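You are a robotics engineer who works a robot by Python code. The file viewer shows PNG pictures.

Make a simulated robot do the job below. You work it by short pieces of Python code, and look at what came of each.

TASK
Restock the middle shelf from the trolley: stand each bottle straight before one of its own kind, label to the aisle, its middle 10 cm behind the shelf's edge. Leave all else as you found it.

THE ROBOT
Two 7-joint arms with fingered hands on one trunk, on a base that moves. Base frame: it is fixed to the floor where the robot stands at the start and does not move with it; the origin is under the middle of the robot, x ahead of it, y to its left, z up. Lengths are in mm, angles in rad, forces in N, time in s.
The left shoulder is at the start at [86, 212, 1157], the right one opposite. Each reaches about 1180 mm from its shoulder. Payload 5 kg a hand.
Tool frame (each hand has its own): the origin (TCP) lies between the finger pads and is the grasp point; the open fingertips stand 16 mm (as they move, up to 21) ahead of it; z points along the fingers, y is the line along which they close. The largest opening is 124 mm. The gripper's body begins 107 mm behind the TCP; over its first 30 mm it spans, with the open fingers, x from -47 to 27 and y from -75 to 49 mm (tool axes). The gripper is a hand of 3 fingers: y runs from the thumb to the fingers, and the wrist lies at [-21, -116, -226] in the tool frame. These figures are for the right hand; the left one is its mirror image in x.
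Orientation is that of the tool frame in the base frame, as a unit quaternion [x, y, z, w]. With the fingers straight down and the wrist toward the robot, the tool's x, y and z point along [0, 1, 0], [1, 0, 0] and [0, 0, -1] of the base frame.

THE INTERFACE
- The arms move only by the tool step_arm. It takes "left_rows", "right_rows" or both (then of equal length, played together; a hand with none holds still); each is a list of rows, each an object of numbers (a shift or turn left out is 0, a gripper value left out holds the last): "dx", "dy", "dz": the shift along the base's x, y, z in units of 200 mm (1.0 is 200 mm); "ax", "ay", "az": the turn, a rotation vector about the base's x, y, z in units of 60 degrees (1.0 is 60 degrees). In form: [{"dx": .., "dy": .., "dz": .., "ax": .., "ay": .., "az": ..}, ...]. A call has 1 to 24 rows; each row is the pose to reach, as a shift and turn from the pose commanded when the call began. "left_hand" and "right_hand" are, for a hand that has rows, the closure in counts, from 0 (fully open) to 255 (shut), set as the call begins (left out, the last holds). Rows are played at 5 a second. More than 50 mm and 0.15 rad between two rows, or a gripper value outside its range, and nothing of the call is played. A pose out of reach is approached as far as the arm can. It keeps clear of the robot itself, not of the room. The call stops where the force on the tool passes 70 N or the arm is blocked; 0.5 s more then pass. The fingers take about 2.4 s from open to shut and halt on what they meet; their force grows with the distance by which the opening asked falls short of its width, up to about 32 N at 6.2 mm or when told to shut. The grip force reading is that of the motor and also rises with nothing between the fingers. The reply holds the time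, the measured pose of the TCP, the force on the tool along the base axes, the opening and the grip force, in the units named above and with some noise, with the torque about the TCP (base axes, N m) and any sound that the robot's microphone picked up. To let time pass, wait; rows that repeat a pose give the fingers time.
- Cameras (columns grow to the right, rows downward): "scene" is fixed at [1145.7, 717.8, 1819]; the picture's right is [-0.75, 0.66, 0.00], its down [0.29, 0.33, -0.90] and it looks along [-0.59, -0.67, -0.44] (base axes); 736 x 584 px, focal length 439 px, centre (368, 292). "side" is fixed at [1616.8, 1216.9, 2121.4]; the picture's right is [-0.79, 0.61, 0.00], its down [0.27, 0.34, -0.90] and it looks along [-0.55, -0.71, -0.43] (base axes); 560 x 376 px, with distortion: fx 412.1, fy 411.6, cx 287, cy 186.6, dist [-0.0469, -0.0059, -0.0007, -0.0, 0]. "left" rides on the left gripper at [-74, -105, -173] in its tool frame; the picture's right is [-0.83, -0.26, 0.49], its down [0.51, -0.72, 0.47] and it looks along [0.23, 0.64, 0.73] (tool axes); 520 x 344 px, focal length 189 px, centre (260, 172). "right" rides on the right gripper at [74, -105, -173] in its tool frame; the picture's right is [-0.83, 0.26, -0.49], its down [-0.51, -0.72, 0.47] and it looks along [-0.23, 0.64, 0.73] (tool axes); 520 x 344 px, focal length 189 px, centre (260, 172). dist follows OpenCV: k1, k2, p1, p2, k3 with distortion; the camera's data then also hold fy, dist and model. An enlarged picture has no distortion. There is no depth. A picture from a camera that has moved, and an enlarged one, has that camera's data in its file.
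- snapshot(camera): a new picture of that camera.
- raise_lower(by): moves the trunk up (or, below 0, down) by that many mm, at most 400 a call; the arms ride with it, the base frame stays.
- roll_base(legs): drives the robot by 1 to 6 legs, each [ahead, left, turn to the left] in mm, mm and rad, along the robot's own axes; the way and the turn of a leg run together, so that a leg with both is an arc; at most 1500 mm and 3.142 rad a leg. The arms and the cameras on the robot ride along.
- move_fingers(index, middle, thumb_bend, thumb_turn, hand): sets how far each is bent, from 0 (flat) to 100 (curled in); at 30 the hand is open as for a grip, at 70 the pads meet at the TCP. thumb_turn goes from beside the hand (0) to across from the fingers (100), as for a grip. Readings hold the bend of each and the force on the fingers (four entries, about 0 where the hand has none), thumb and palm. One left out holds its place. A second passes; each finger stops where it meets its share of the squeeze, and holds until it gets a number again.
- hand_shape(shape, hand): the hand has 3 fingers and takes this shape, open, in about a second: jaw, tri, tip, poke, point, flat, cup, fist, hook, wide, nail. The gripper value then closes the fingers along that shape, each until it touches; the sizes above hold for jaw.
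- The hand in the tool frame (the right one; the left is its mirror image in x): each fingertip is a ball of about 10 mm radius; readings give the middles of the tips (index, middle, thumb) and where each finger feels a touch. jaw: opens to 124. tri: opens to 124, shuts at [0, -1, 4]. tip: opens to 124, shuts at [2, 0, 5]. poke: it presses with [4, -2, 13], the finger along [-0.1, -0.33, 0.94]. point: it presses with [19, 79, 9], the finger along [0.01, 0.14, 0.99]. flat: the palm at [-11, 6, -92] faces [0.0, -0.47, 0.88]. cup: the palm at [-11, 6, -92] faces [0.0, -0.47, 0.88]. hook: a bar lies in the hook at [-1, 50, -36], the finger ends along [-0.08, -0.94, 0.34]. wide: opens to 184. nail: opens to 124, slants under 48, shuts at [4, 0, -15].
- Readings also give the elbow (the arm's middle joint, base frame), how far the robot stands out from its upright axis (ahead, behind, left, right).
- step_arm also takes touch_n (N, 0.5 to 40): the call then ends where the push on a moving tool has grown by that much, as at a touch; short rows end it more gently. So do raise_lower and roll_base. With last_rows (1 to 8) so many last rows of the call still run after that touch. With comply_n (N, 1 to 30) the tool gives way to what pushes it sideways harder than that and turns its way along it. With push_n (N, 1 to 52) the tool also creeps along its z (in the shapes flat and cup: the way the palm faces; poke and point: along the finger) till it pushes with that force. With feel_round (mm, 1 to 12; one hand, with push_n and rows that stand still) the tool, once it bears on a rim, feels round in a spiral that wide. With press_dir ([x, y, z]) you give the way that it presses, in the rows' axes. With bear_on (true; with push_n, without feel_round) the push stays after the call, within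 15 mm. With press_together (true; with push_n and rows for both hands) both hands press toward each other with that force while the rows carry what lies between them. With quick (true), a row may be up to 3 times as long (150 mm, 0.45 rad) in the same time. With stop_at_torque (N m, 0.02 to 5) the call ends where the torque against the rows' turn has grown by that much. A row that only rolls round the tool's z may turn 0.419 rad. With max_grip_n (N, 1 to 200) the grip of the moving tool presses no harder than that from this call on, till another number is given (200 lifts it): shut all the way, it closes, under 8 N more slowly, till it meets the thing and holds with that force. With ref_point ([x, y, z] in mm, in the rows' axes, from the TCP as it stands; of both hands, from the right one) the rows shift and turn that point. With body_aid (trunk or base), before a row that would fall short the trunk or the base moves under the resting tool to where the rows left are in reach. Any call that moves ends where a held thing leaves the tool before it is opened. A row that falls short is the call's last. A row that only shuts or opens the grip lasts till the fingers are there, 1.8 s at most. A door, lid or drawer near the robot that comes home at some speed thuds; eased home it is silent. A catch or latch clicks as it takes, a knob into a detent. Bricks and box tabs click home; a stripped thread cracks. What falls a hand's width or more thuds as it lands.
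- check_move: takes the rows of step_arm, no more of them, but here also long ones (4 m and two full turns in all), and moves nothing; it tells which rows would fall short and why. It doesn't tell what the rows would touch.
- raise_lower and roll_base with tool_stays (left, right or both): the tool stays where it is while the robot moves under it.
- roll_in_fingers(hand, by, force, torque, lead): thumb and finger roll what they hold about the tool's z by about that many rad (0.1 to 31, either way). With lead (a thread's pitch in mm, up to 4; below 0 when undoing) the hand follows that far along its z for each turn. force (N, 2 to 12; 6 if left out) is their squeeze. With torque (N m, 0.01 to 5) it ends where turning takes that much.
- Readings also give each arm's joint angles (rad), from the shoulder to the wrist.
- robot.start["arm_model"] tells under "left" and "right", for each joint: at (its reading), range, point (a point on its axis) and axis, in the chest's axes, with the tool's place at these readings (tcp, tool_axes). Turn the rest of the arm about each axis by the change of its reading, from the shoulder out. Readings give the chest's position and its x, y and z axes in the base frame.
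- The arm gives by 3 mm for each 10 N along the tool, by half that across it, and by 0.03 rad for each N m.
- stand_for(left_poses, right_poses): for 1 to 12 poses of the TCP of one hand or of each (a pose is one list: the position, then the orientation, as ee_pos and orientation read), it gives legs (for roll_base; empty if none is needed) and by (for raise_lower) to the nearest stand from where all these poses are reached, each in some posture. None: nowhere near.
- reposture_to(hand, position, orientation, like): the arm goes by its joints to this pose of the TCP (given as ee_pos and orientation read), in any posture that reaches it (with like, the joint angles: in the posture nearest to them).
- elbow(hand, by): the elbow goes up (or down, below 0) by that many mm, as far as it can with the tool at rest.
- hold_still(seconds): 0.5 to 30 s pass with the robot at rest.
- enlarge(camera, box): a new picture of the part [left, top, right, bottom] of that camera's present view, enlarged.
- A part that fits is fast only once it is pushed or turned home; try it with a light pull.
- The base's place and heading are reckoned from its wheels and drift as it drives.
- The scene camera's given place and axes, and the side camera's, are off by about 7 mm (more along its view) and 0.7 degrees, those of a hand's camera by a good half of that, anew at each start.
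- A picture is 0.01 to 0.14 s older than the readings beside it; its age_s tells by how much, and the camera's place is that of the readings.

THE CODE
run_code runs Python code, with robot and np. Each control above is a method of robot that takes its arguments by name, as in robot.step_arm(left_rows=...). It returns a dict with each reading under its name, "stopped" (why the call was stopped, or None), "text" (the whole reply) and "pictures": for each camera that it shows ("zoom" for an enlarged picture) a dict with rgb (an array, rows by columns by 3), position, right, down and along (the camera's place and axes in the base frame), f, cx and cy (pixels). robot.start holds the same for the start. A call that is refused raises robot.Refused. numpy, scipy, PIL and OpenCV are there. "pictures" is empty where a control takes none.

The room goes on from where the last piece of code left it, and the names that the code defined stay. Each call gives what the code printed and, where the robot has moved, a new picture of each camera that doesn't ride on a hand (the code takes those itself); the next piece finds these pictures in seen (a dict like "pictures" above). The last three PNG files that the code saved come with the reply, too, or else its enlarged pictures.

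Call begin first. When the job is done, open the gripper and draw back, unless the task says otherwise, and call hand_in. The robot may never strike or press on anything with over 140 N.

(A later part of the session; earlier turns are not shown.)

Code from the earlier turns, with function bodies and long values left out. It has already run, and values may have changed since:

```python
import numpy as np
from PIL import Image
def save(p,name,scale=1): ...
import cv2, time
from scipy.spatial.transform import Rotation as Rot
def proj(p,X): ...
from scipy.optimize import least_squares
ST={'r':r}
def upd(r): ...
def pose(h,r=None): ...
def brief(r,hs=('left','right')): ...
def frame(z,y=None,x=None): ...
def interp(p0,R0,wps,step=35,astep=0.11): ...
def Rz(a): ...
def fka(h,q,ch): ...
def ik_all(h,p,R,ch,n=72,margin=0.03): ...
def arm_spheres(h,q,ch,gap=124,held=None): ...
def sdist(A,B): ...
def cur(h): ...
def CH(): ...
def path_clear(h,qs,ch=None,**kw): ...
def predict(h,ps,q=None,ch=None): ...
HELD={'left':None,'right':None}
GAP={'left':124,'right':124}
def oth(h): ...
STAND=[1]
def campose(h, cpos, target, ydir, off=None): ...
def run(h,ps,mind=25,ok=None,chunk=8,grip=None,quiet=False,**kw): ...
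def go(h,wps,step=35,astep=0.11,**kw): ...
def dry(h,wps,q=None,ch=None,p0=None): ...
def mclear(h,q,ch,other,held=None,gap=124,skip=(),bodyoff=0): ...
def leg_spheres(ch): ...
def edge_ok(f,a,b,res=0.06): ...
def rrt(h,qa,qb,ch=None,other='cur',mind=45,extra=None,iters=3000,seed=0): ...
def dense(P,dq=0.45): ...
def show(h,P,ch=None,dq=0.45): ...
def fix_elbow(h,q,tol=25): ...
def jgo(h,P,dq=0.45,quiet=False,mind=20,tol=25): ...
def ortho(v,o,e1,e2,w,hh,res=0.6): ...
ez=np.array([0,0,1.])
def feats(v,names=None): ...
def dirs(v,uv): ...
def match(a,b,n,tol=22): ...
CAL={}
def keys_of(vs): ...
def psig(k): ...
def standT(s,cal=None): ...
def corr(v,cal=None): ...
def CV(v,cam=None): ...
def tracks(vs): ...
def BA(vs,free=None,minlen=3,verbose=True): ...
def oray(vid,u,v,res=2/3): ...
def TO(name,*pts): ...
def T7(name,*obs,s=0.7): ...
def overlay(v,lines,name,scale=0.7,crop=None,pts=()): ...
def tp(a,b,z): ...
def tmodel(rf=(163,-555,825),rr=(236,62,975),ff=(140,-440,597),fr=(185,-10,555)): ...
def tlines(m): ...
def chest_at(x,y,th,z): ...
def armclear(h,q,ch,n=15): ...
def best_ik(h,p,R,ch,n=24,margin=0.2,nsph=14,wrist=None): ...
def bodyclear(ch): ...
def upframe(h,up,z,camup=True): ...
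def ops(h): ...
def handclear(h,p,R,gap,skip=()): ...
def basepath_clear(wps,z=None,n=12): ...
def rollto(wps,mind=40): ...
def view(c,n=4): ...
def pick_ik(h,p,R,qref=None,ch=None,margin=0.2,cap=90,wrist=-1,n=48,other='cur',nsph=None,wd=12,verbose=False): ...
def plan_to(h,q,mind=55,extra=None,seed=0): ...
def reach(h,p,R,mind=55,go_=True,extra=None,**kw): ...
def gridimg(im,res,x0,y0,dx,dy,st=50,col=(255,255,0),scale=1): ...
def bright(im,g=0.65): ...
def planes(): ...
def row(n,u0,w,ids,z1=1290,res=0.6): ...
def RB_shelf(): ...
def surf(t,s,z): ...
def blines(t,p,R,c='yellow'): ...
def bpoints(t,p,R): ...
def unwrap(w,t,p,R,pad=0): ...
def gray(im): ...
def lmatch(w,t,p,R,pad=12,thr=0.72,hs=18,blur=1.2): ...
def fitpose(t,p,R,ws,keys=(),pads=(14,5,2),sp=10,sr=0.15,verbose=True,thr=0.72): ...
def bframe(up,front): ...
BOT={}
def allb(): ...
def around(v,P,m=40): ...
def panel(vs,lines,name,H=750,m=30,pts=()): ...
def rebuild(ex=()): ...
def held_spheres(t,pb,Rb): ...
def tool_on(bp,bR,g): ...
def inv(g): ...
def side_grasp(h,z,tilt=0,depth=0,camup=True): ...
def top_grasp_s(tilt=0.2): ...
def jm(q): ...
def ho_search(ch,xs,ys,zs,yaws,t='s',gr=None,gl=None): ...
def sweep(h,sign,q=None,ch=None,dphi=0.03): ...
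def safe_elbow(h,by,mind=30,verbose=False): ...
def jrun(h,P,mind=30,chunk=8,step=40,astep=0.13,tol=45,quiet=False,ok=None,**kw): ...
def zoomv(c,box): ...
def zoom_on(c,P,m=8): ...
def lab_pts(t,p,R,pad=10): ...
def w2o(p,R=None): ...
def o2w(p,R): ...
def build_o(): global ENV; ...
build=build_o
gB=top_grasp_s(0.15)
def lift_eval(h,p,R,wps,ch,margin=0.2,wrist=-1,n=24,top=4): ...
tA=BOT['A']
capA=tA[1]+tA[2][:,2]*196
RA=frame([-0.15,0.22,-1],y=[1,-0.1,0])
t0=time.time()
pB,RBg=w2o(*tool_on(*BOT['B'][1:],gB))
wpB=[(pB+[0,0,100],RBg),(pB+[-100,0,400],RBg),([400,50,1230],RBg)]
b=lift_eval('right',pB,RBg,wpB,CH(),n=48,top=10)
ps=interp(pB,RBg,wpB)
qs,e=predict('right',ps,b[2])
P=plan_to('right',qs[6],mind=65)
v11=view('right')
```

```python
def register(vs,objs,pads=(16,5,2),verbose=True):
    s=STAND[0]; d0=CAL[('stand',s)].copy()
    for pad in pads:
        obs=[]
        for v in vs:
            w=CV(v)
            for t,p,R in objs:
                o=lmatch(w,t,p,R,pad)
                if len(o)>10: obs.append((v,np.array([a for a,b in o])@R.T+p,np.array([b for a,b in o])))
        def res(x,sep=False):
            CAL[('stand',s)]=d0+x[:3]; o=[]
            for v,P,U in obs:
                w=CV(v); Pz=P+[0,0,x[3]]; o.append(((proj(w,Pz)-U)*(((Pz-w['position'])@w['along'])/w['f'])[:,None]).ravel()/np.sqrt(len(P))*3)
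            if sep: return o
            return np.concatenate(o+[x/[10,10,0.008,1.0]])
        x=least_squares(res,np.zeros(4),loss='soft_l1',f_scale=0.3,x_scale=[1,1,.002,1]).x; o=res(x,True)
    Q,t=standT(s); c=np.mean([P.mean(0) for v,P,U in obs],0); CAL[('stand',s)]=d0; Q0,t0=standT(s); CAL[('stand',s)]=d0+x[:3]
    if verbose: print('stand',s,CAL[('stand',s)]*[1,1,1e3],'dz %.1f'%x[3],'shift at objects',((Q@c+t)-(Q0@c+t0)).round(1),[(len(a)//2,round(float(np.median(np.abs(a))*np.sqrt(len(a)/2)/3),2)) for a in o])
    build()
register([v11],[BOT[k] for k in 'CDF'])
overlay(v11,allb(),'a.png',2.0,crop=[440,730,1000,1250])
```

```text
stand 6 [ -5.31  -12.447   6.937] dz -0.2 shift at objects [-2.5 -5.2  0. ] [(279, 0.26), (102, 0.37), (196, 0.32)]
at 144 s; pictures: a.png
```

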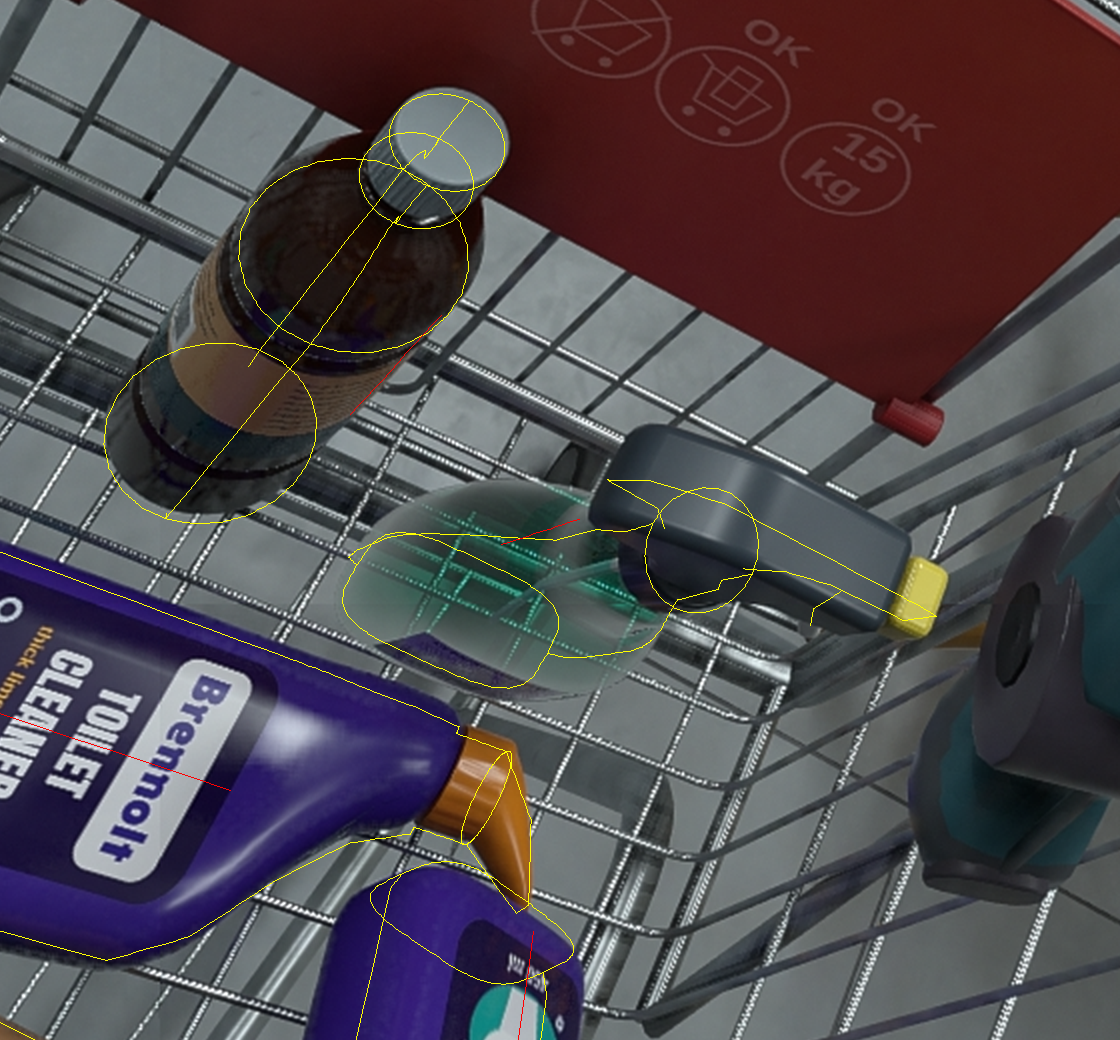

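```python
pB,RBg=w2o(*tool_on(*BOT['B'][1:],gB))
r=go('right',[(pB+[0,0,110],RBg),(pB+[0,0,55],RBg)],grip=120,step=25,ok={'bottles':10}); GAP['right']=r['right_finger_gap']; print(r['right_fingertips'])
r=go('right',[(pB,RBg)],step=10,touch_n=4,ok={'bottles':10})
def look(name,objs=(),cams=('right','scene'),P=None,H=700,tips=None,m=12):
    ims=[]; ws=[]
    for c in cams:
        w=zoom_on(c,P,m); ws.append(w); pts=[]
        for h in (tips or ()):
            p,R=o2w(*pose(h)); pts+=[(p+R@np.array(t),10,'cyan') for t in ST['r'][h+'_fingertips']]
        ims.append(np.array(overlay(w,[l for o in objs for l in blines(*o)],None,H/w['rgb'].shape[0],pts=pts)))
    h=min(i.shape[0] for i in ims); Image.fromarray(np.hstack([i[:h] for i in ims])).save(name); return ws
def box(c,s): return np.array(c)+np.array([[a,b,d] for a in (-s,s) for b in (-s,s) for d in (-s,s)])
ws=look('a.png',[BOT['B']],P=box(BOT['B'][1]+BOT['B'][2][:,2]*255,50),tips=['right'],H=600)
```

```text
pred err 0.001 q [ 1.788  0.17  -1.829  0.889  2.414 -1.193 -1.841] E [ 296.  -14. 1223.] {'shelf': (195, 7, 0), 'trolley': (70, 28, 7), 'floor': (853, 22, 7), 'chassis': (329, 31, 7), 'stock': (254, 7, 0), 'bottles': (133, 27, 7), 'body': (209, 4, 7), 'other': (344, 0, 7)}
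t 146.4 stopped None base [112.6, 542.8, -0.794] chest [139.6, 516.7, 1312.1] pitch 14.3
  right p [741.1, 53.6, 872.8] q [0.059, 0.995, 0.035, 0.077] F [-0.4, 0.1, -0.4] T [0.04, 0.0, 0.01] gap 64.0 ff [0.0, 0.1, 0.0, 0.0, 0.0, 0.0]
     j [1.745, 0.18, -1.745, 0.892, 2.33, -1.218, -1.817] elbow [292.0, -16.0, 1211.4]
[[8.0, 41.9, 4.8], [-15.3, 43.0, 5.2], [0.2, -41.6, 3.3]]
pred err 0.000 q [ 1.679  0.137 -1.753  0.79   2.321 -1.21  -1.888] E [ 303.    4. 1179.] {'shelf': (275, 14, 5), 'trolley': (89, 28, 5), 'floor': (801, 22, 5), 'chassis': (276, 31, 5), 'stock': (344, 7, 0), 'bottles': (97, 27, 5), 'body': (203, 4, 5), 'other': (342, 0, 5)}
t 149.1 stopped None base [112.6, 542.8, -0.794] chest [137.3, 516.9, 1311.4] pitch 14.4
  right p [741.4, 51.3, 815.6] q [0.062, 0.995, 0.032, 0.072] F [-1.6, 0.3, 0.7] T [0.0, -0.01, -0.02] gap 65.0 ff [0.0, 0.0, 0.0, 0.1, 0.0, 0.0]
     j [1.681, 0.136, -1.752, 0.791, 2.314, -1.211, -1.88] elbow [305.1, 2.4, 1179.2]
at 149 s; pictures: scene, side, a.png
```

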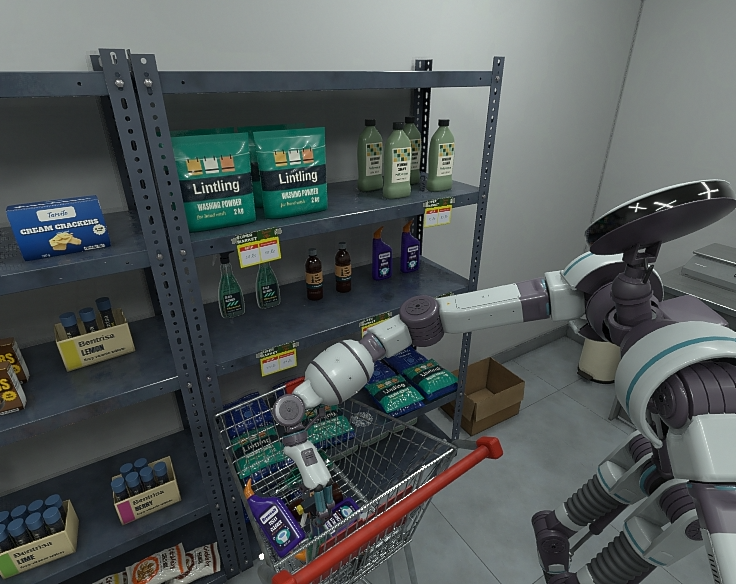

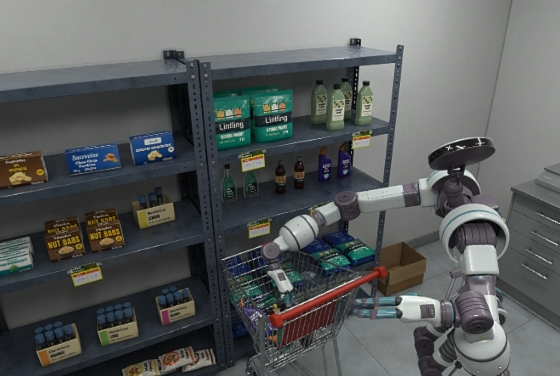

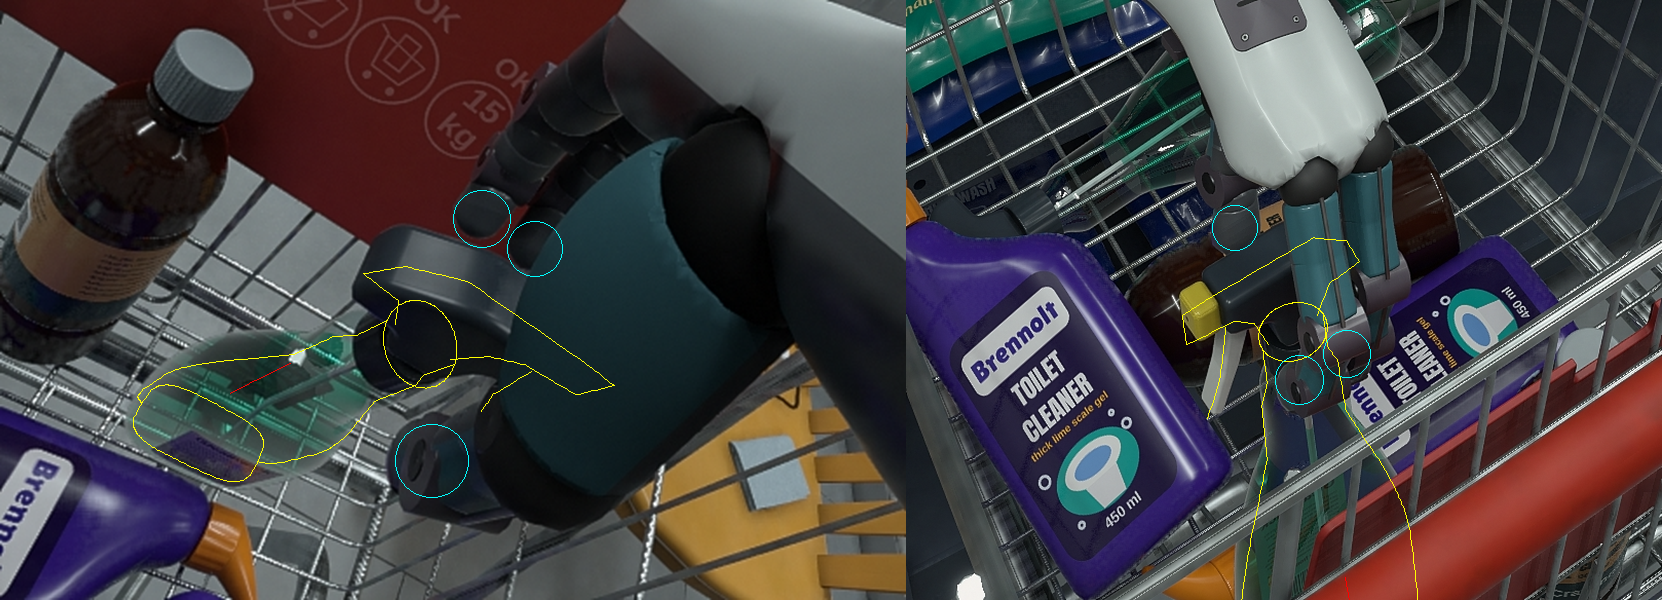

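```python
Z=dict(dx=0,dy=0,dz=0)
def grip(h,c,n=1,**kw):
    r=upd(robot.step_arm(**{h+'_rows':[dict(Z) for _ in range(n)],h+'_hand':int(c)},**kw)); GAP[h]=max(r[h+'_finger_gap'],20); return r
def hstate(h):
    r=ST['r']; print(h,'gap',r[h+'_finger_gap'],'grasp',r[h+'_grasp_force'],'ff',r[h+'_finger forces'],'tips',r[h+'_fingertips'],'touch',r.get(h+'_touch'),'F',r[h+'_force'],'T',r[h+'_ft_torque'],'stopped',r['stopped'])
p,R=pose('right'); go('right',[(p+[0,0,4],R)],quiet=True)
r=grip('right',255,n=8); hstate('right')
p,R=pose('right'); r=go('right',[(p+[0,2,30],R)],step=6,quiet=True); r=upd(robot.hold_still(seconds=0.6)); hstate('right'); brief(r,('right',))
gi=inv(gB); pb,Rb=tool_on(*o2w(*pose('right')),gi)
ws=look('a.png',[('s',pb,Rb)],P=np.array([pb+Rb@[x,0,z] for x in (-50,50) for z in (0,290)]),tips=['right'],H=650)
```

```text
right gap 17.4 grasp 32.3 ff [18.3, 10.9, 0.0, 0.0, 28.9, 0.0] tips [[7.5, 16.4, 5.1], [-14.8, 17.2, 5.3], [1.0, -22.1, 2.5]] touch [[8.5, 10.2, 5.4], [-15.2, 9.8, 5.2], [0.3, -15.2, 2.6]] F [0.0, -0.2, 0.6] T [0.0, -0.02, -0.01] stopped None
right gap 17.0 grasp 32.2 ff [17.6, 10.5, 0.0, 0.1, 28.2, 0.1] tips [[7.5, 16.4, 5.1], [-14.8, 17.2, 5.3], [1.0, -22.1, 2.5]] touch [[8.3, 10.4, 4.6], [-14.7, 10.5, 5.0], [1.0, -14.6, 3.6]] F [-0.7, -0.3, -5.1] T [-0.06, 0.0, 0.0] stopped None
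t 155.4 stopped None base [112.6, 542.8, -0.794] chest [137.8, 516.5, 1311.2] pitch 14.4
  right p [739.5, 52.0, 849.0] q [0.062, 0.995, 0.03, 0.071] F [-0.7, -0.3, -5.1] T [-0.06, 0.0, 0.0] gap 17.0 ff [17.6, 10.5, 0.0, 0.1, 28.2, 0.1]
     j [1.726, 0.166, -1.752, 0.864, 2.316, -1.21, -1.827] elbow [292.8, -10.1, 1199.0]
  >> right_touch: [[8.3, 10.4, 4.6], [-14.7, 10.5, 5.0], [1.0, -14.6, 3.6]]
at 155 s; pictures: scene, side, a.png
```

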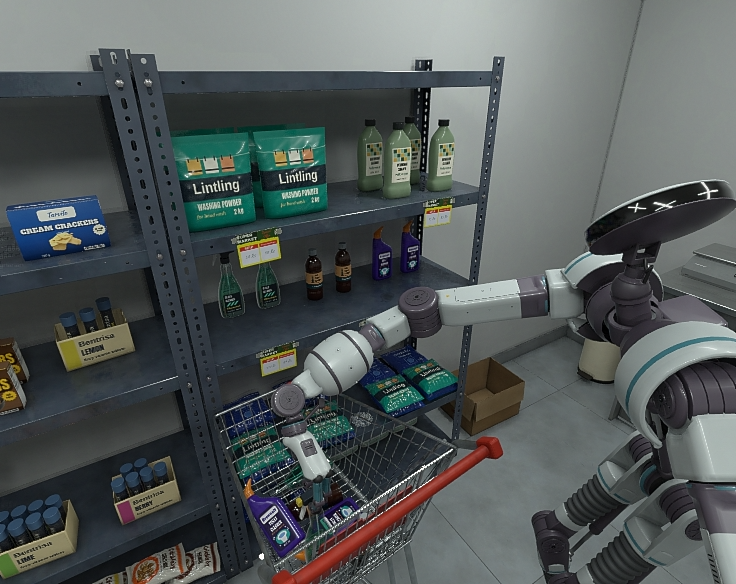

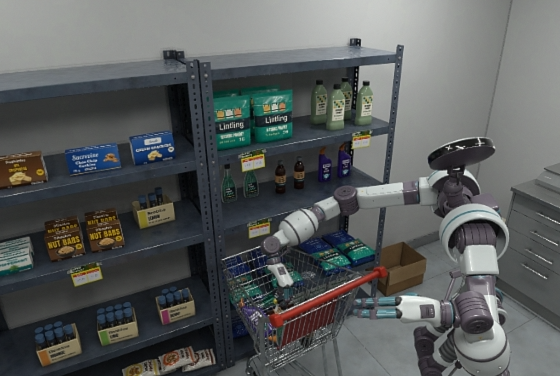

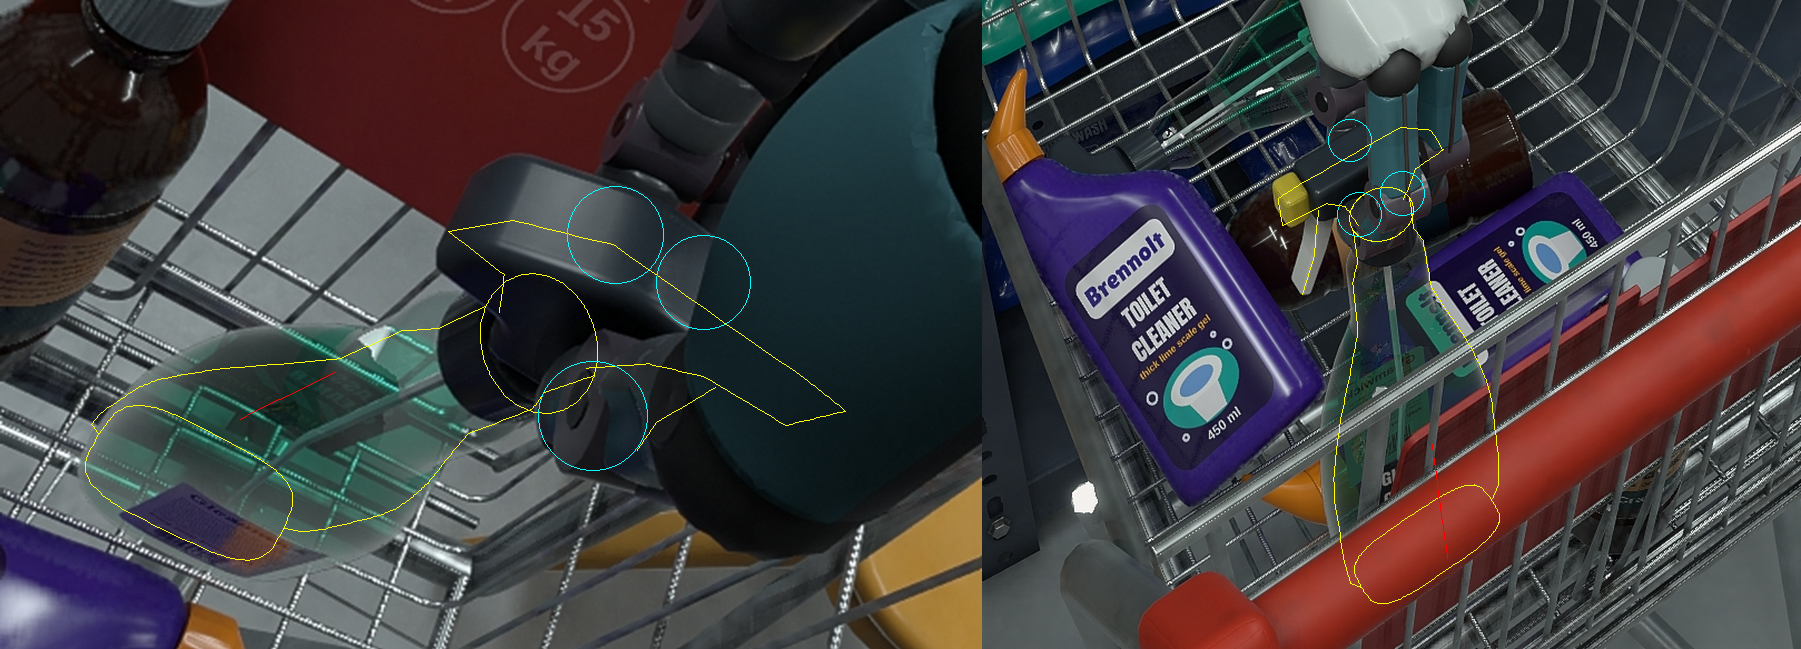

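```python
INH={'left':None,'right':None}
def sethold(h,t,g):
    INH[h]=(t,)+tuple(g); HELD[h]=held_spheres(t,*g)
def heldpose(h): return (INH[h][0],)+tool_on(*o2w(*pose(h)),INH[h][1:])
sethold('right','s',inv((gB[0]+[0,0,2],gB[1]))); BOT.pop('B'); rebuild()
p,R=pose('right'); Rv=tool_on(np.zeros(3),bframe(ez,-heldpose('right')[2][:,1]),gB)[1]
r=go('right',[(p+[0,0,80],R),(p+[-30,-20,200],Rv),(p+[-100,-40,390],Rv)],step=20,ok={'bottles':-10}); hstate('right')
p,R=pose('right'); r=go('right',[([430,0,1250],R)],step=22); hstate('right')
print(basepath_clear([(-250,690,-0.794)]))
```

```text
pred err 0.001 q [ 2.198  0.456 -1.663  1.278  2.414 -1.442 -1.495] E [ 174.  -78. 1417.] {'shelf': (156, 7, 21), 'trolley': (37, 35, 0), 'floor': (600, 35, 0), 'chassis': (106, 35, 0), 'stock': (206, 7, 21), 'bottles': (16, 36, 0), 'body': (208, 4, 0), 'other': (344, 0, 0)}
t 161.8 stopped None base [112.6, 542.8, -0.794] chest [140.6, 515.6, 1308.8] pitch 14.6
  right p [641.8, 12.4, 1240.1] q [0.059, 0.995, -0.001, 0.077] F [-0.1, -0.1, -5.4] T [0.0, 0.04, -0.04] gap 16.9 ff [19.0, 11.6, 0.1, 0.1, 30.6, 0.1]
     j [2.215, 0.457, -1.679, 1.278, 2.435, -1.435, -1.501] elbow [172.1, -77.5, 1417.2]
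  >> right_touch: [[8.0, 10.2, 5.9], [-15.2, 10.0, 4.5], [0.5, -15.5, 3.1]]
right gap 16.9 grasp 31.8 ff [19.0, 11.6, 0.1, 0.1, 30.6, 0.1] tips [[8.0, 15.7, 4.5], [-14.7, 17.2, 5.2], [1.0, -22.1, 2.5]] touch [[8.0, 10.2, 5.9], [-15.2, 10.0, 4.5], [0.5, -15.5, 3.1]] F [-0.1, -0.1, -5.4] T [0.0, 0.04, -0.04] stopped None
pred err 0.000 q [ 2.294  0.902 -1.679  1.765  2.437 -1.436 -1.436] E [ -36. -111. 1411.] {'shelf': (80, 7, 9), 'trolley': (59, 36, 6), 'floor': (971, 36, 0), 'chassis': (438, 36, 4), 'stock': (135, 7, 9), 'bottles': (237, 35, 0), 'body': (248, 4, 0), 'other': (360, 0, 0)}
t 165.6 stopped None base [112.6, 542.8, -0.794] chest [141.0, 517.1, 1311.7] pitch 14.3
  right p [429.4, 0.8, 1250.4] q [0.059, 0.995, -0.001, 0.077] F [0.1, -0.3, -6.6] T [-0.02, -0.02, -0.02] gap 16.8 ff [18.8, 11.7, 0.0, 0.0, 30.6, 0.0]
     j [2.283, 0.902, -1.677, 1.766, 2.435, -1.436, -1.438] elbow [-38.2, -111.3, 1413.5]
  >> right_touch: [[8.2, 10.5, 4.9], [-14.2, 10.0, 5.1], [1.2, -15.0, 3.0]]
right gap 16.8 grasp 32.0 ff [18.8, 11.7, 0.0, 0.0, 30.6, 0.0] tips [[8.0, 15.7, 4.5], [-14.7, 17.2, 5.2], [1.0, -22.1, 2.5]] touch [[8.2, 10.5, 4.9], [-14.2, 10.0, 5.1], [1.2, -15.0, 3.0]] F [0.1, -0.3, -6.6] T [-0.02, -0.02, -0.02] stopped None
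{'left': (363, 'trolley', 0, [79.64, 556.18, -0.79]), 'right': (68, 'trolley', 35, [79.64, 556.18, -0.79]), 'body': (265, [79.64, 556.18, -0.79])}
at 166 s; pictures: scene, side
```

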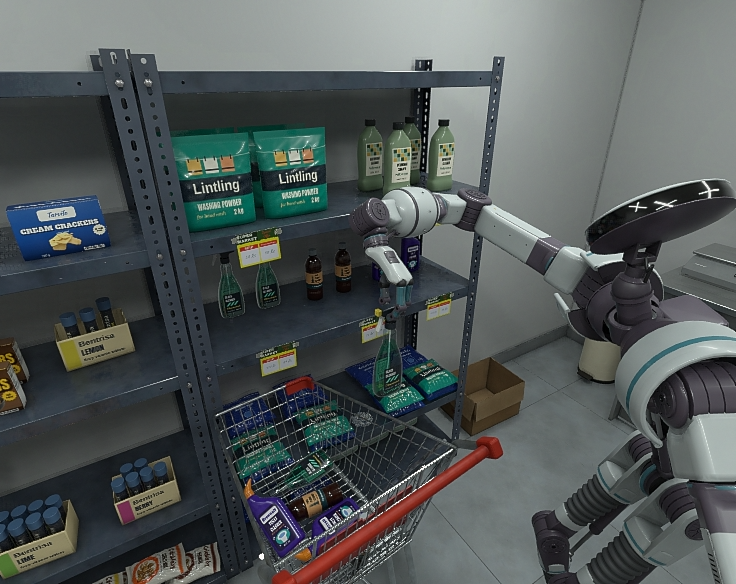

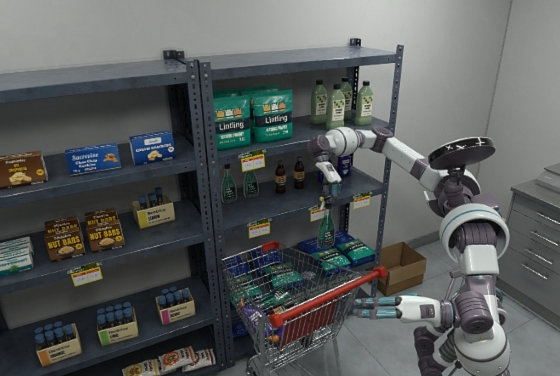

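```python
r=rollto([(-250,690,ST['r']['robot x, y, heading'][2])]); build(); hstate('right')
def ho_pose(f=720,l=-70,z=960,yaw=92):
    b=ST['r']['robot x, y, heading']; a=b[2]+np.radians(yaw); return np.array([b[0],b[1],z])+Rz(b[2])@[f,l,0],bframe(ez,[np.cos(a),np.sin(a),0])
bp,bR=ho_pose(); pr_,Rr=tool_on(bp,bR,inv(INH['right'][1:]))
r=go('right',[(pr_,Rr)],step=22,astep=0.08); hstate('right')
gS=side_grasp('left',70,0.3,2); pl_,Rl=tool_on(bp,bR,gS)
qg=pick_ik('left',pl_,Rl,verbose=True,nsph=15,other=None,qref=np.array([0.9,0.6,-0.7,1.85,1.0,-0.6,1.2]))
qs,e=predict('left',interp(pl_,Rl,[(pl_-Rl[:,2]*130,Rl)]),qg); print(e,qs[-1],path_clear('left',qs,other=oth('left')))
P=plan_to('left',qs[-1],mind=70); show('left',P)
```

```text
{'left': (363, 'trolley', 0, [79.64, 556.18, -0.79]), 'right': (68, 'trolley', 35, [79.64, 556.18, -0.79]), 'body': (265, [79.64, 556.18, -0.79])}
stand 7 [-244.5, 686.5, -0.79]
right gap 16.8 grasp 32.0 ff [19.3, 11.5, 0.0, 0.0, 30.7, 0.0] tips [[8.0, 15.7, 4.5], [-14.7, 17.2, 5.2], [1.0, -22.1, 2.5]] touch [[7.7, 9.7, 5.8], [-15.4, 10.1, 4.3], [0.7, -14.9, 3.2]] F [-0.3, -0.1, -5.4] T [0.0, -0.05, 0.02] stopped None
pred err 0.000 q [ 2.32   0.726 -1.814  1.65   2.229 -1.009 -0.878] E [-318.   41. 1441.] {'shelf': (180, 7, 4), 'trolley': (201, 35, 8), 'floor': (954, 35, 8), 'chassis': (462, 35, 8), 'stock': (244, 7, 6), 'bottles': (429, 35, 8), 'body': (266, 4, 8), 'other': (369, 0, 8)}
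t 172.0 stopped None base [-244.5, 686.4, -0.79] chest [-224.3, 660.3, 1308.8] pitch 14.6
  right p [214.7, 126.8, 1223.7] q [0.367, 0.927, -0.028, 0.07] F [0.0, -0.2, -5.3] T [0.02, -0.04, 0.01] gap 16.5 ff [18.9, 12.2, 0.1, 0.1, 30.9, 0.0]
     j [2.32, 0.723, -1.803, 1.648, 2.222, -1.014, -0.873] elbow [-317.2, 39.1, 1436.3]
  >> right_touch: [[9.1, 10.3, 5.5], [-13.9, 9.7, 4.8], [0.7, -14.5, 2.1]]
right gap 16.5 grasp 32.0 ff [18.9, 12.2, 0.1, 0.1, 30.9, 0.0] tips [[9.0, 16.9, 5.1], [-15.5, 17.7, 4.7], [1.0, -22.1, 2.5]] touch [[9.1, 10.3, 5.5], [-13.9, 9.7, 4.8], [0.7, -14.5, 2.1]] F [0.0, -0.2, -5.3] T [0.02, -0.04, 0.01] stopped None
ik [ 0.857  0.511 -0.637  1.905  0.894 -0.622  1.24 ] clear 89 E [252. 785. 938.]
3.918294233199266e-05 [ 0.86   0.767 -0.568  1.954  1.233 -0.569  1.101] {'shelf': (419, 27, 0), 'trolley': (36, 17, 3), 'floor': (867, 7, 0), 'chassis': (489, 32, 0), 'stock': (579, 31, 0), 'bottles': (386, 32, 3), 'body': (233, 4, 0), 'other': (20, 31, 0)}
[ 0.42   0.8    0.802  2.057  1.316 -1.079  0.847] E [ 226. 1020.  989.] W [ 468.  887. 1335.] p [ 571.  655. 1312.] 253
[ 0.568  0.79   0.365  2.024  1.282 -0.905  0.922] E [257. 971. 987.] W [ 484.  726. 1279.] p [ 533.  477. 1256.] 218
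[ 0.717  0.779 -0.072  1.992  1.247 -0.731  0.998] E [284. 923. 993.] W [ 449.  577. 1215.] p [ 445.  325. 1188.] 109
[ 0.865  0.769 -0.509  1.959  1.212 -0.557  1.074] E [ 306.  880. 1004.] W [ 378.  464. 1139.] p [ 323.  219. 1103.] 38
[ 0.86   0.767 -0.568  1.954  1.233 -0.569  1.101] E [ 304.  879. 1001.] W [ 364.  456. 1115.] p [ 296.  215. 1068.] 36
at 172 s; pictures: scene, side
```

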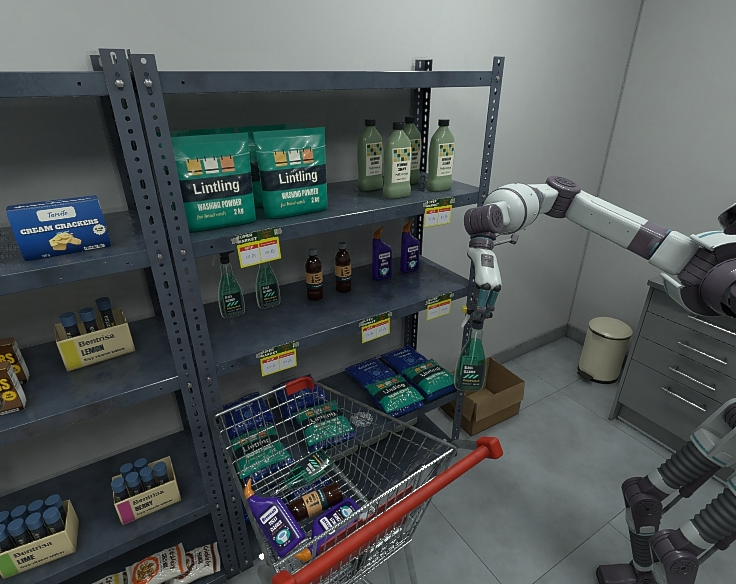

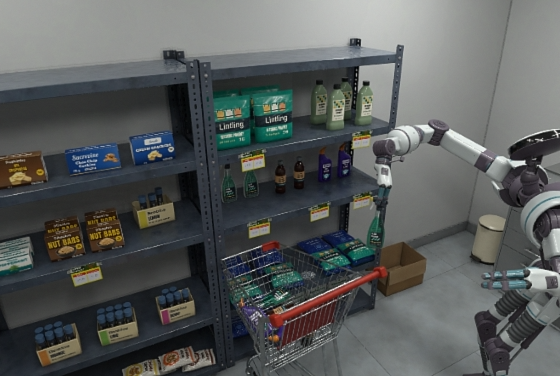

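```python
r=rollto([(-385,690,ST['r']['robot x, y, heading'][2])]); build()
def prehand(g,back=130,qref=np.array([0.9,0.6,-0.7,1.85,1.0,-0.6,1.2])):
    pl_,Rl=w2o(*tool_on(*heldpose('right')[1:],g))
    qg=pick_ik('left',pl_,Rl,verbose=True,nsph=15,other=None,qref=qref)
    qs,e=predict('left',interp(pl_,Rl,[(pl_-Rl[:,2]*back,Rl)]),qg); print(e,qs[-1],path_clear('left',qs,other=oth('left')))
    return plan_to('left',qs[-1],mind=70)
P=prehand(gS); show('left',P); r=jrun('left',P,chunk=6)
def bbox(t,p,R,z0=0,z1=None,w=50): return np.array([p+R@[x,y,z] for x in (-w,w) for y in (-25,25) for z in (z0,z1 or {'s':280,'b':210,'p':240}[t])])
hp=heldpose('right'); ws=look('a.png',[hp],cams=('left','scene'),P=bbox(*hp),H=600,m=5)
pf,Rf=fitpose(*hp,ws[:1],sp=8,sr=0.05); print(hp[1],hp[2][:,2],-hp[2][:,1])
```

```text
{'left': (537, 'trolley', 22, [-257.27, 686.73, -0.79]), 'right': (184, 'shelf', 7, [-257.27, 686.73, -0.79]), 'body': (594, [-257.27, 686.73, -0.79])}
stand 8 [-384.6, 691.4, -0.793]
ik [ 0.854  0.514 -0.634  1.905  0.898 -0.625  1.236] clear 221 E [118. 791. 939.]
3.820737039355154e-05 [ 0.855  0.769 -0.564  1.954  1.237 -0.572  1.097] {'shelf': (400, 27, 0), 'trolley': (159, 18, 3), 'floor': (868, 7, 0), 'chassis': (542, 32, 2), 'stock': (564, 31, 0), 'bottles': (481, 33, 3), 'body': (233, 4, 0), 'other': (21, 31, 0)}
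[ 0.389  0.8    0.878  2.062  1.327 -1.117  0.836] E [  84. 1033.  990.] W [ 325.  918. 1344.] p [ 435.  690. 1318.] 252
[ 0.505  0.792  0.518  2.035  1.304 -0.981  0.901] E [110. 993. 987.] W [ 350.  785. 1296.] p [ 415.  541. 1268.] 252
[ 0.622  0.785  0.157  2.008  1.282 -0.845  0.966] E [132. 955. 988.] W [ 338.  656. 1243.] p [ 357.  404. 1212.] 134
[ 0.739  0.777 -0.203  1.981  1.259 -0.709  1.031] E [151. 918. 993.] W [ 295.  544. 1183.] p [ 269.  294. 1146.] 106
[ 0.855  0.769 -0.564  1.954  1.237 -0.572  1.097] E [ 169.  885. 1002.] W [ 230.  461. 1115.] p [ 162.  220. 1068.] 86
  6/21 elbow 19->19 (None) dq 0.03
  12/21 elbow 22->22 (None) dq 0.05
  16/21 elbow 80->523 (True) dq 1.18
  18/21 elbow 478->478 (None) dq 1.11
  20/21 elbow 427->427 (None) dq 0.98
  21/21 elbow 412->412 (None) dq 0.94
t 185.5 stopped None base [-384.6, 691.4, -0.793] chest [-359.3, 665.2, 1309.7] pitch 14.5
  left p [162.1, 220.9, 1070.8] q [0.74, 0.32, -0.543, 0.234] F [0.2, -0.8, -0.2] T [0.0, 0.03, -0.02] gap 122.4 ff [0.1, 0.0, 0.0, 0.0, 0.0, 0.0]
     j [0.723, -0.173, 0.279, 1.957, 0.876, -1.499, 0.529] elbow [-108.3, 608.8, 871.0]
  >> right_touch: [[5.7, 9.8, 5.1], [-15.5, 9.1, 3.9], [-1.1, -15.3, 3.1]]
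s base [ 80.3 120.5 966.7] up [-0.026 -0.002  1.   ] front [0.692 0.722 0.02 ] n [(180, 0.12)] keys []
[ 76.059 119.402 960.402] [-0.002 -0.003  1.   ] [0.679 0.734 0.003]
at 185 s; pictures: scene, side, a.png
```

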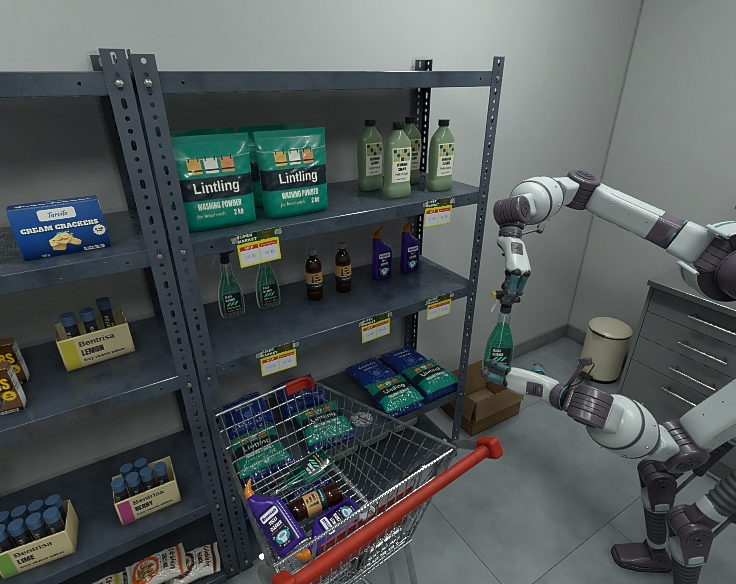

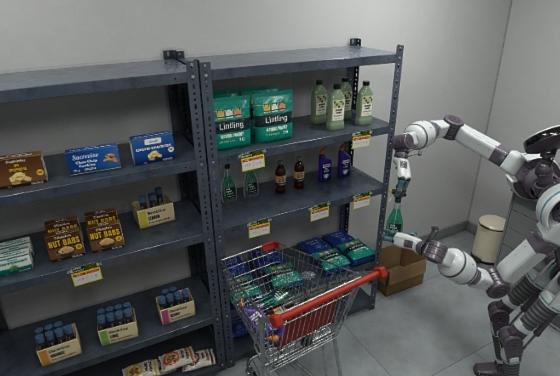

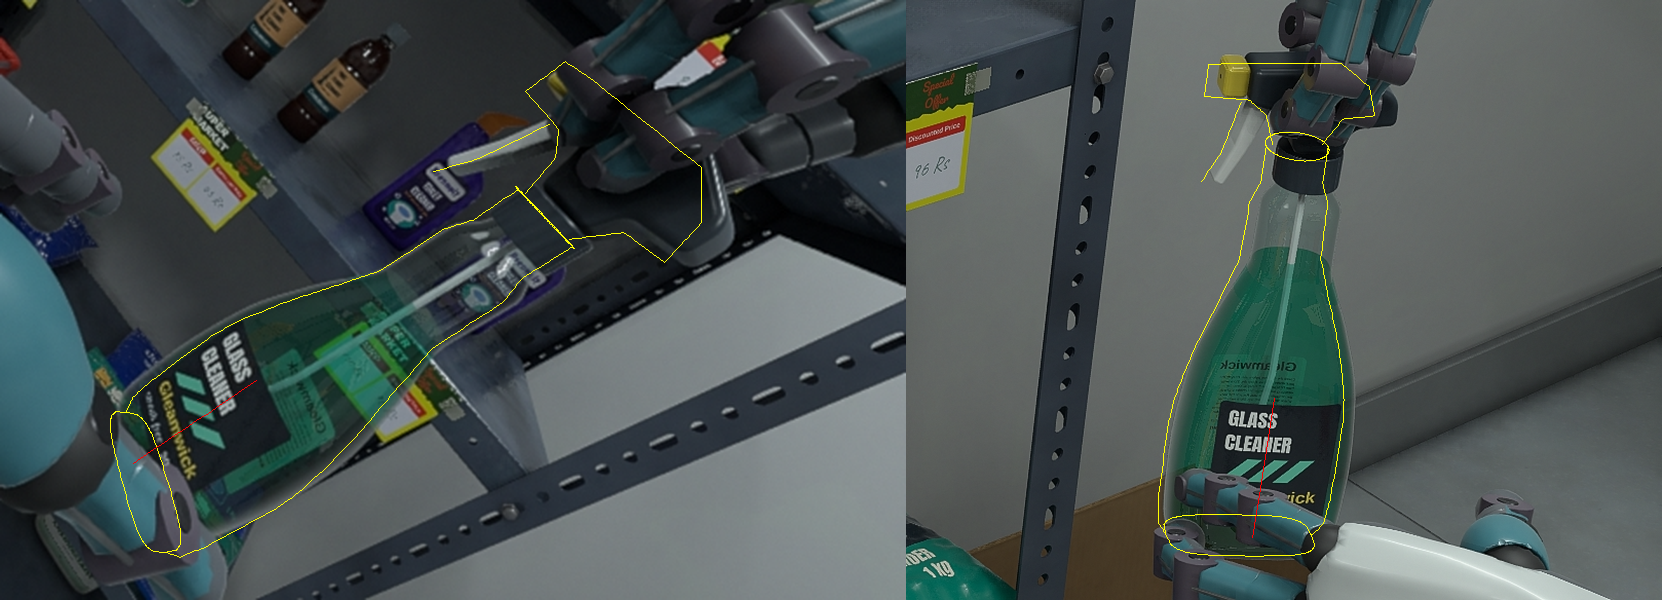

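```python
def safe_elbow(h,by,mind=30,verbose=False,twin_ok=False):
    ch=CH(); o=oth(h); zt=fka(h,cur(h),ch)['E'][2]+by; ncross=0; worst=1e9; c0=None
    for sg in (np.sign(by),-np.sign(by)):
        Q=sweep(h,sg); Z=np.array([fka(h,q,ch)['E'][2] for q in Q]); cr=np.flatnonzero((Z[:-1]-zt)*(Z[1:]-zt)<=0)
        near=np.flatnonzero(np.abs(Z-zt)<min(12,abs(by)/2)); near=np.r_[near,cr+1].astype(int)
        groups=0 if len(near)==0 else 1+int((np.diff(np.unique(near))>3).sum()); ncross+=groups
        last=near.max() if len(near) else (int(np.argmin(np.abs(Z-zt))) if sg==np.sign(by) else 0)
        ca=[min(armclear(h,q,ch,14),sdist(arm_spheres(h,q,ch)[0][:14],o).min()) for q in Q[:last+2]]; worst=min(worst,min(ca)); c0=ca[0]
        if verbose: print('dir',sg,len(Q),'to',last,'hits',groups,'z',Z[::4].round(),'clear',np.round(ca[::4]))
    if worst<min(mind,c0-1) or (ncross>1 and not twin_ok):
        if verbose: print('elbow move refused')
        return False
    r=upd(robot.elbow(hand=h,by=float(by)))
    if r['stopped']: brief(r,(h,)); raise RuntimeError('elbow stopped')
    return True
print(safe_elbow('left',230,verbose=True)); brief(ST['r'],('left',))
```

```text
dir 1 8 to 7 hits 0 z [872. 891.] clear [116.  97.]
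dir -1 82 to 41 hits 1 z [ 872.  861.  861.  870.  890.  918.  954.  993. 1033. 1071. 1105. 1135. 1158. 1176. 1189. 1198. 1206. 1213. 1219. 1225. 1231.] clear [116. 136. 159. 186. 212. 222. 221. 220. 219. 218. 218.]
True
t 189.1 stopped None base [-384.6, 691.4, -0.793] chest [-359.2, 664.9, 1310.0] pitch 14.5
  left p [162.4, 220.4, 1070.5] q [0.74, 0.32, -0.543, 0.234] F [-0.4, -0.5, 0.3] T [0.07, -0.01, -0.03] gap 122.4 ff [0.0, 0.0, 0.0, 0.0, 0.1, 0.0]
     j [1.119, 0.951, -0.953, 1.955, 1.204, -0.321, 1.311] elbow [224.0, 906.4, 1101.3]
  >> right_touch: [[6.1, 10.3, 3.4], [-15.0, 10.2, 4.0], [-1.5, -15.1, 3.0]]
at 189 s; pictures: scene, side
```

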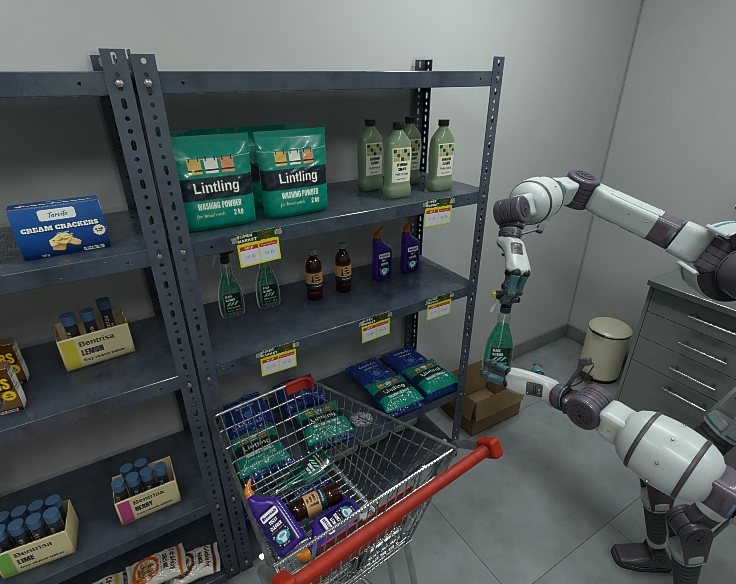

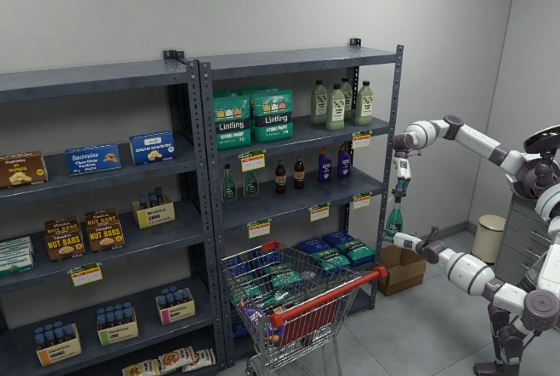

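```python
def refit(h,cams,verbose=True,sp=8,sr=0.05,pads=(14,5,2),name='a.png'):
    hp=heldpose(h); ws=[zoom_on(c,lab_pts(*hp,pad=15),3) for c in cams]
    pf,Rf=fitpose(*hp,ws,sp=sp,sr=sr,pads=pads,verbose=verbose); sethold(h,hp[0],tool_on(*inv(o2w(*pose(h))),(pf,Rf)))
    if verbose: print('change',(pf+Rf[:,2]*80-hp[1]-hp[2][:,2]*80).round(1),np.degrees(Rot.from_matrix(Rf@hp[2].T).as_rotvec()).round(1))
    return pf,Rf
grip('left',30); r=grip('left',0); hstate('left')
refit('right',['left']); pl_,Rl=w2o(*tool_on(*heldpose('right')[1:],gS))
r=go('left',[(pl_-Rl[:,2]*60,Rl)],step=20,ok={'other':-30})
refit('right',['left']); pl_,Rl=w2o(*tool_on(*heldpose('right')[1:],gS))
r=go('left',[(pl_,Rl)],step=10,ok={'other':-40},touch_n=3); hstate('left'); hstate('right')
hp=heldpose('right'); ws=look('a.png',[hp],cams=('left','scene'),P=bbox(*hp,w=90),H=600,m=5,tips=['left'])
```

```text
left gap 115.6 grasp 0.0 ff [0.0, 0.1, 0.1, 0.0, 0.1, 0.0] tips [[-9.7, 70.7, 3.9], [16.8, 71.1, 4.3], [-0.3, -72.8, 2.0]] touch None F [-0.2, 0.7, 0.2] T [-0.01, -0.01, -0.02] stopped None
s base [ 80.6 118.5 965.9] up [-0.024  0.002  1.   ] front [0.695 0.719 0.015] n [(188, 0.1)] keys []
change [ 3.2 -0.3  6.2] [-0.3 -1.4 -1.1]
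pred err 0.001 q [ 1.089  0.804 -0.926  1.928  1.005 -0.391  1.401] E [ 211.  850. 1053.] {'shelf': (425, 27, 3), 'trolley': (171, 17, 0), 'floor': (969, 7, 3), 'chassis': (547, 32, 0), 'stock': (583, 27, 3), 'bottles': (490, 33, 0), 'body': (256, 4, 3), 'other': (33, 27, 3)}
t 197.6 stopped None base [-384.6, 691.4, -0.793] chest [-359.3, 665.2, 1310.0] pitch 14.5
  left p [118.8, 170.7, 1054.0] q [0.747, 0.308, -0.54, 0.234] F [0.5, -0.1, -0.6] T [-0.01, 0.0, -0.03] gap 115.6 ff [0.0, 0.0, 0.1, 0.1, 0.1, 0.0]
     j [1.082, 0.799, -0.92, 1.922, 1.019, -0.391, 1.382] elbow [208.5, 849.1, 1051.4]
  >> right_touch: [[4.8, 9.9, 4.5], [-17.2, 10.0, 5.3], [-1.6, -15.6, 2.9]]
s base [ 79.1 118.4 967.2] up [-0.019  0.002  1.   ] front [0.687 0.727 0.012] n [(125, 0.09)] keys []
change [-1.5 -0.7  1. ] [-0.1  0.3  0.5]
pred err 0.001 q [ 1.024  0.658 -0.875  1.906  0.822 -0.47   1.475] E [ 180.  805. 1005.] {'shelf': (376, 27, 5), 'trolley': (194, 14, 0), 'floor': (920, 7, 5), 'chassis': (553, 32, 0), 'stock': (544, 31, 5), 'bottles': (510, 34, 0), 'body': (243, 4, 5), 'other': (8, 31, 5)}
t 201.3 stopped None base [-384.6, 691.4, -0.793] chest [-359.6, 665.0, 1309.2] pitch 14.5
  left p [78.5, 129.8, 1033.7] q [0.746, 0.312, -0.539, 0.236] F [-0.1, 0.5, 0.8] T [-0.01, 0.01, -0.01] gap 115.6 ff [0.0, 0.0, 0.0, 0.0, 0.0, 0.1]
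     j [1.031, 0.663, -0.887, 1.897, 0.836, -0.457, 1.464] elbow [182.0, 805.7, 1006.6]
  >> right_touch: [[5.1, 10.1, 4.3], [-17.2, 9.9, 4.7], [-2.5, -15.3, 2.0]]
left gap 115.6 grasp 0.1 ff [0.0, 0.0, 0.0, 0.0, 0.0, 0.1] tips [[-9.7, 70.7, 3.9], [16.8, 71.1, 4.3], [-0.3, -72.8, 2.0]] touch None F [-0.1, 0.5, 0.8] T [-0.01, 0.01, -0.01] stopped None
right gap 16.1 grasp 32.0 ff [19.9, 10.2, 0.0, 0.1, 30.0, 0.0] tips [[5.4, 15.9, 3.3], [-16.9, 16.9, 4.6], [-2.3, -21.7, 2.6]] touch [[5.1, 10.1, 4.3], [-17.2, 9.9, 4.7], [-2.5, -15.3, 2.0]] F [-0.5, 0.3, -5.1] T [0.0, 0.03, 0.02] stopped None
at 201 s; pictures: scene, side, a.png
```

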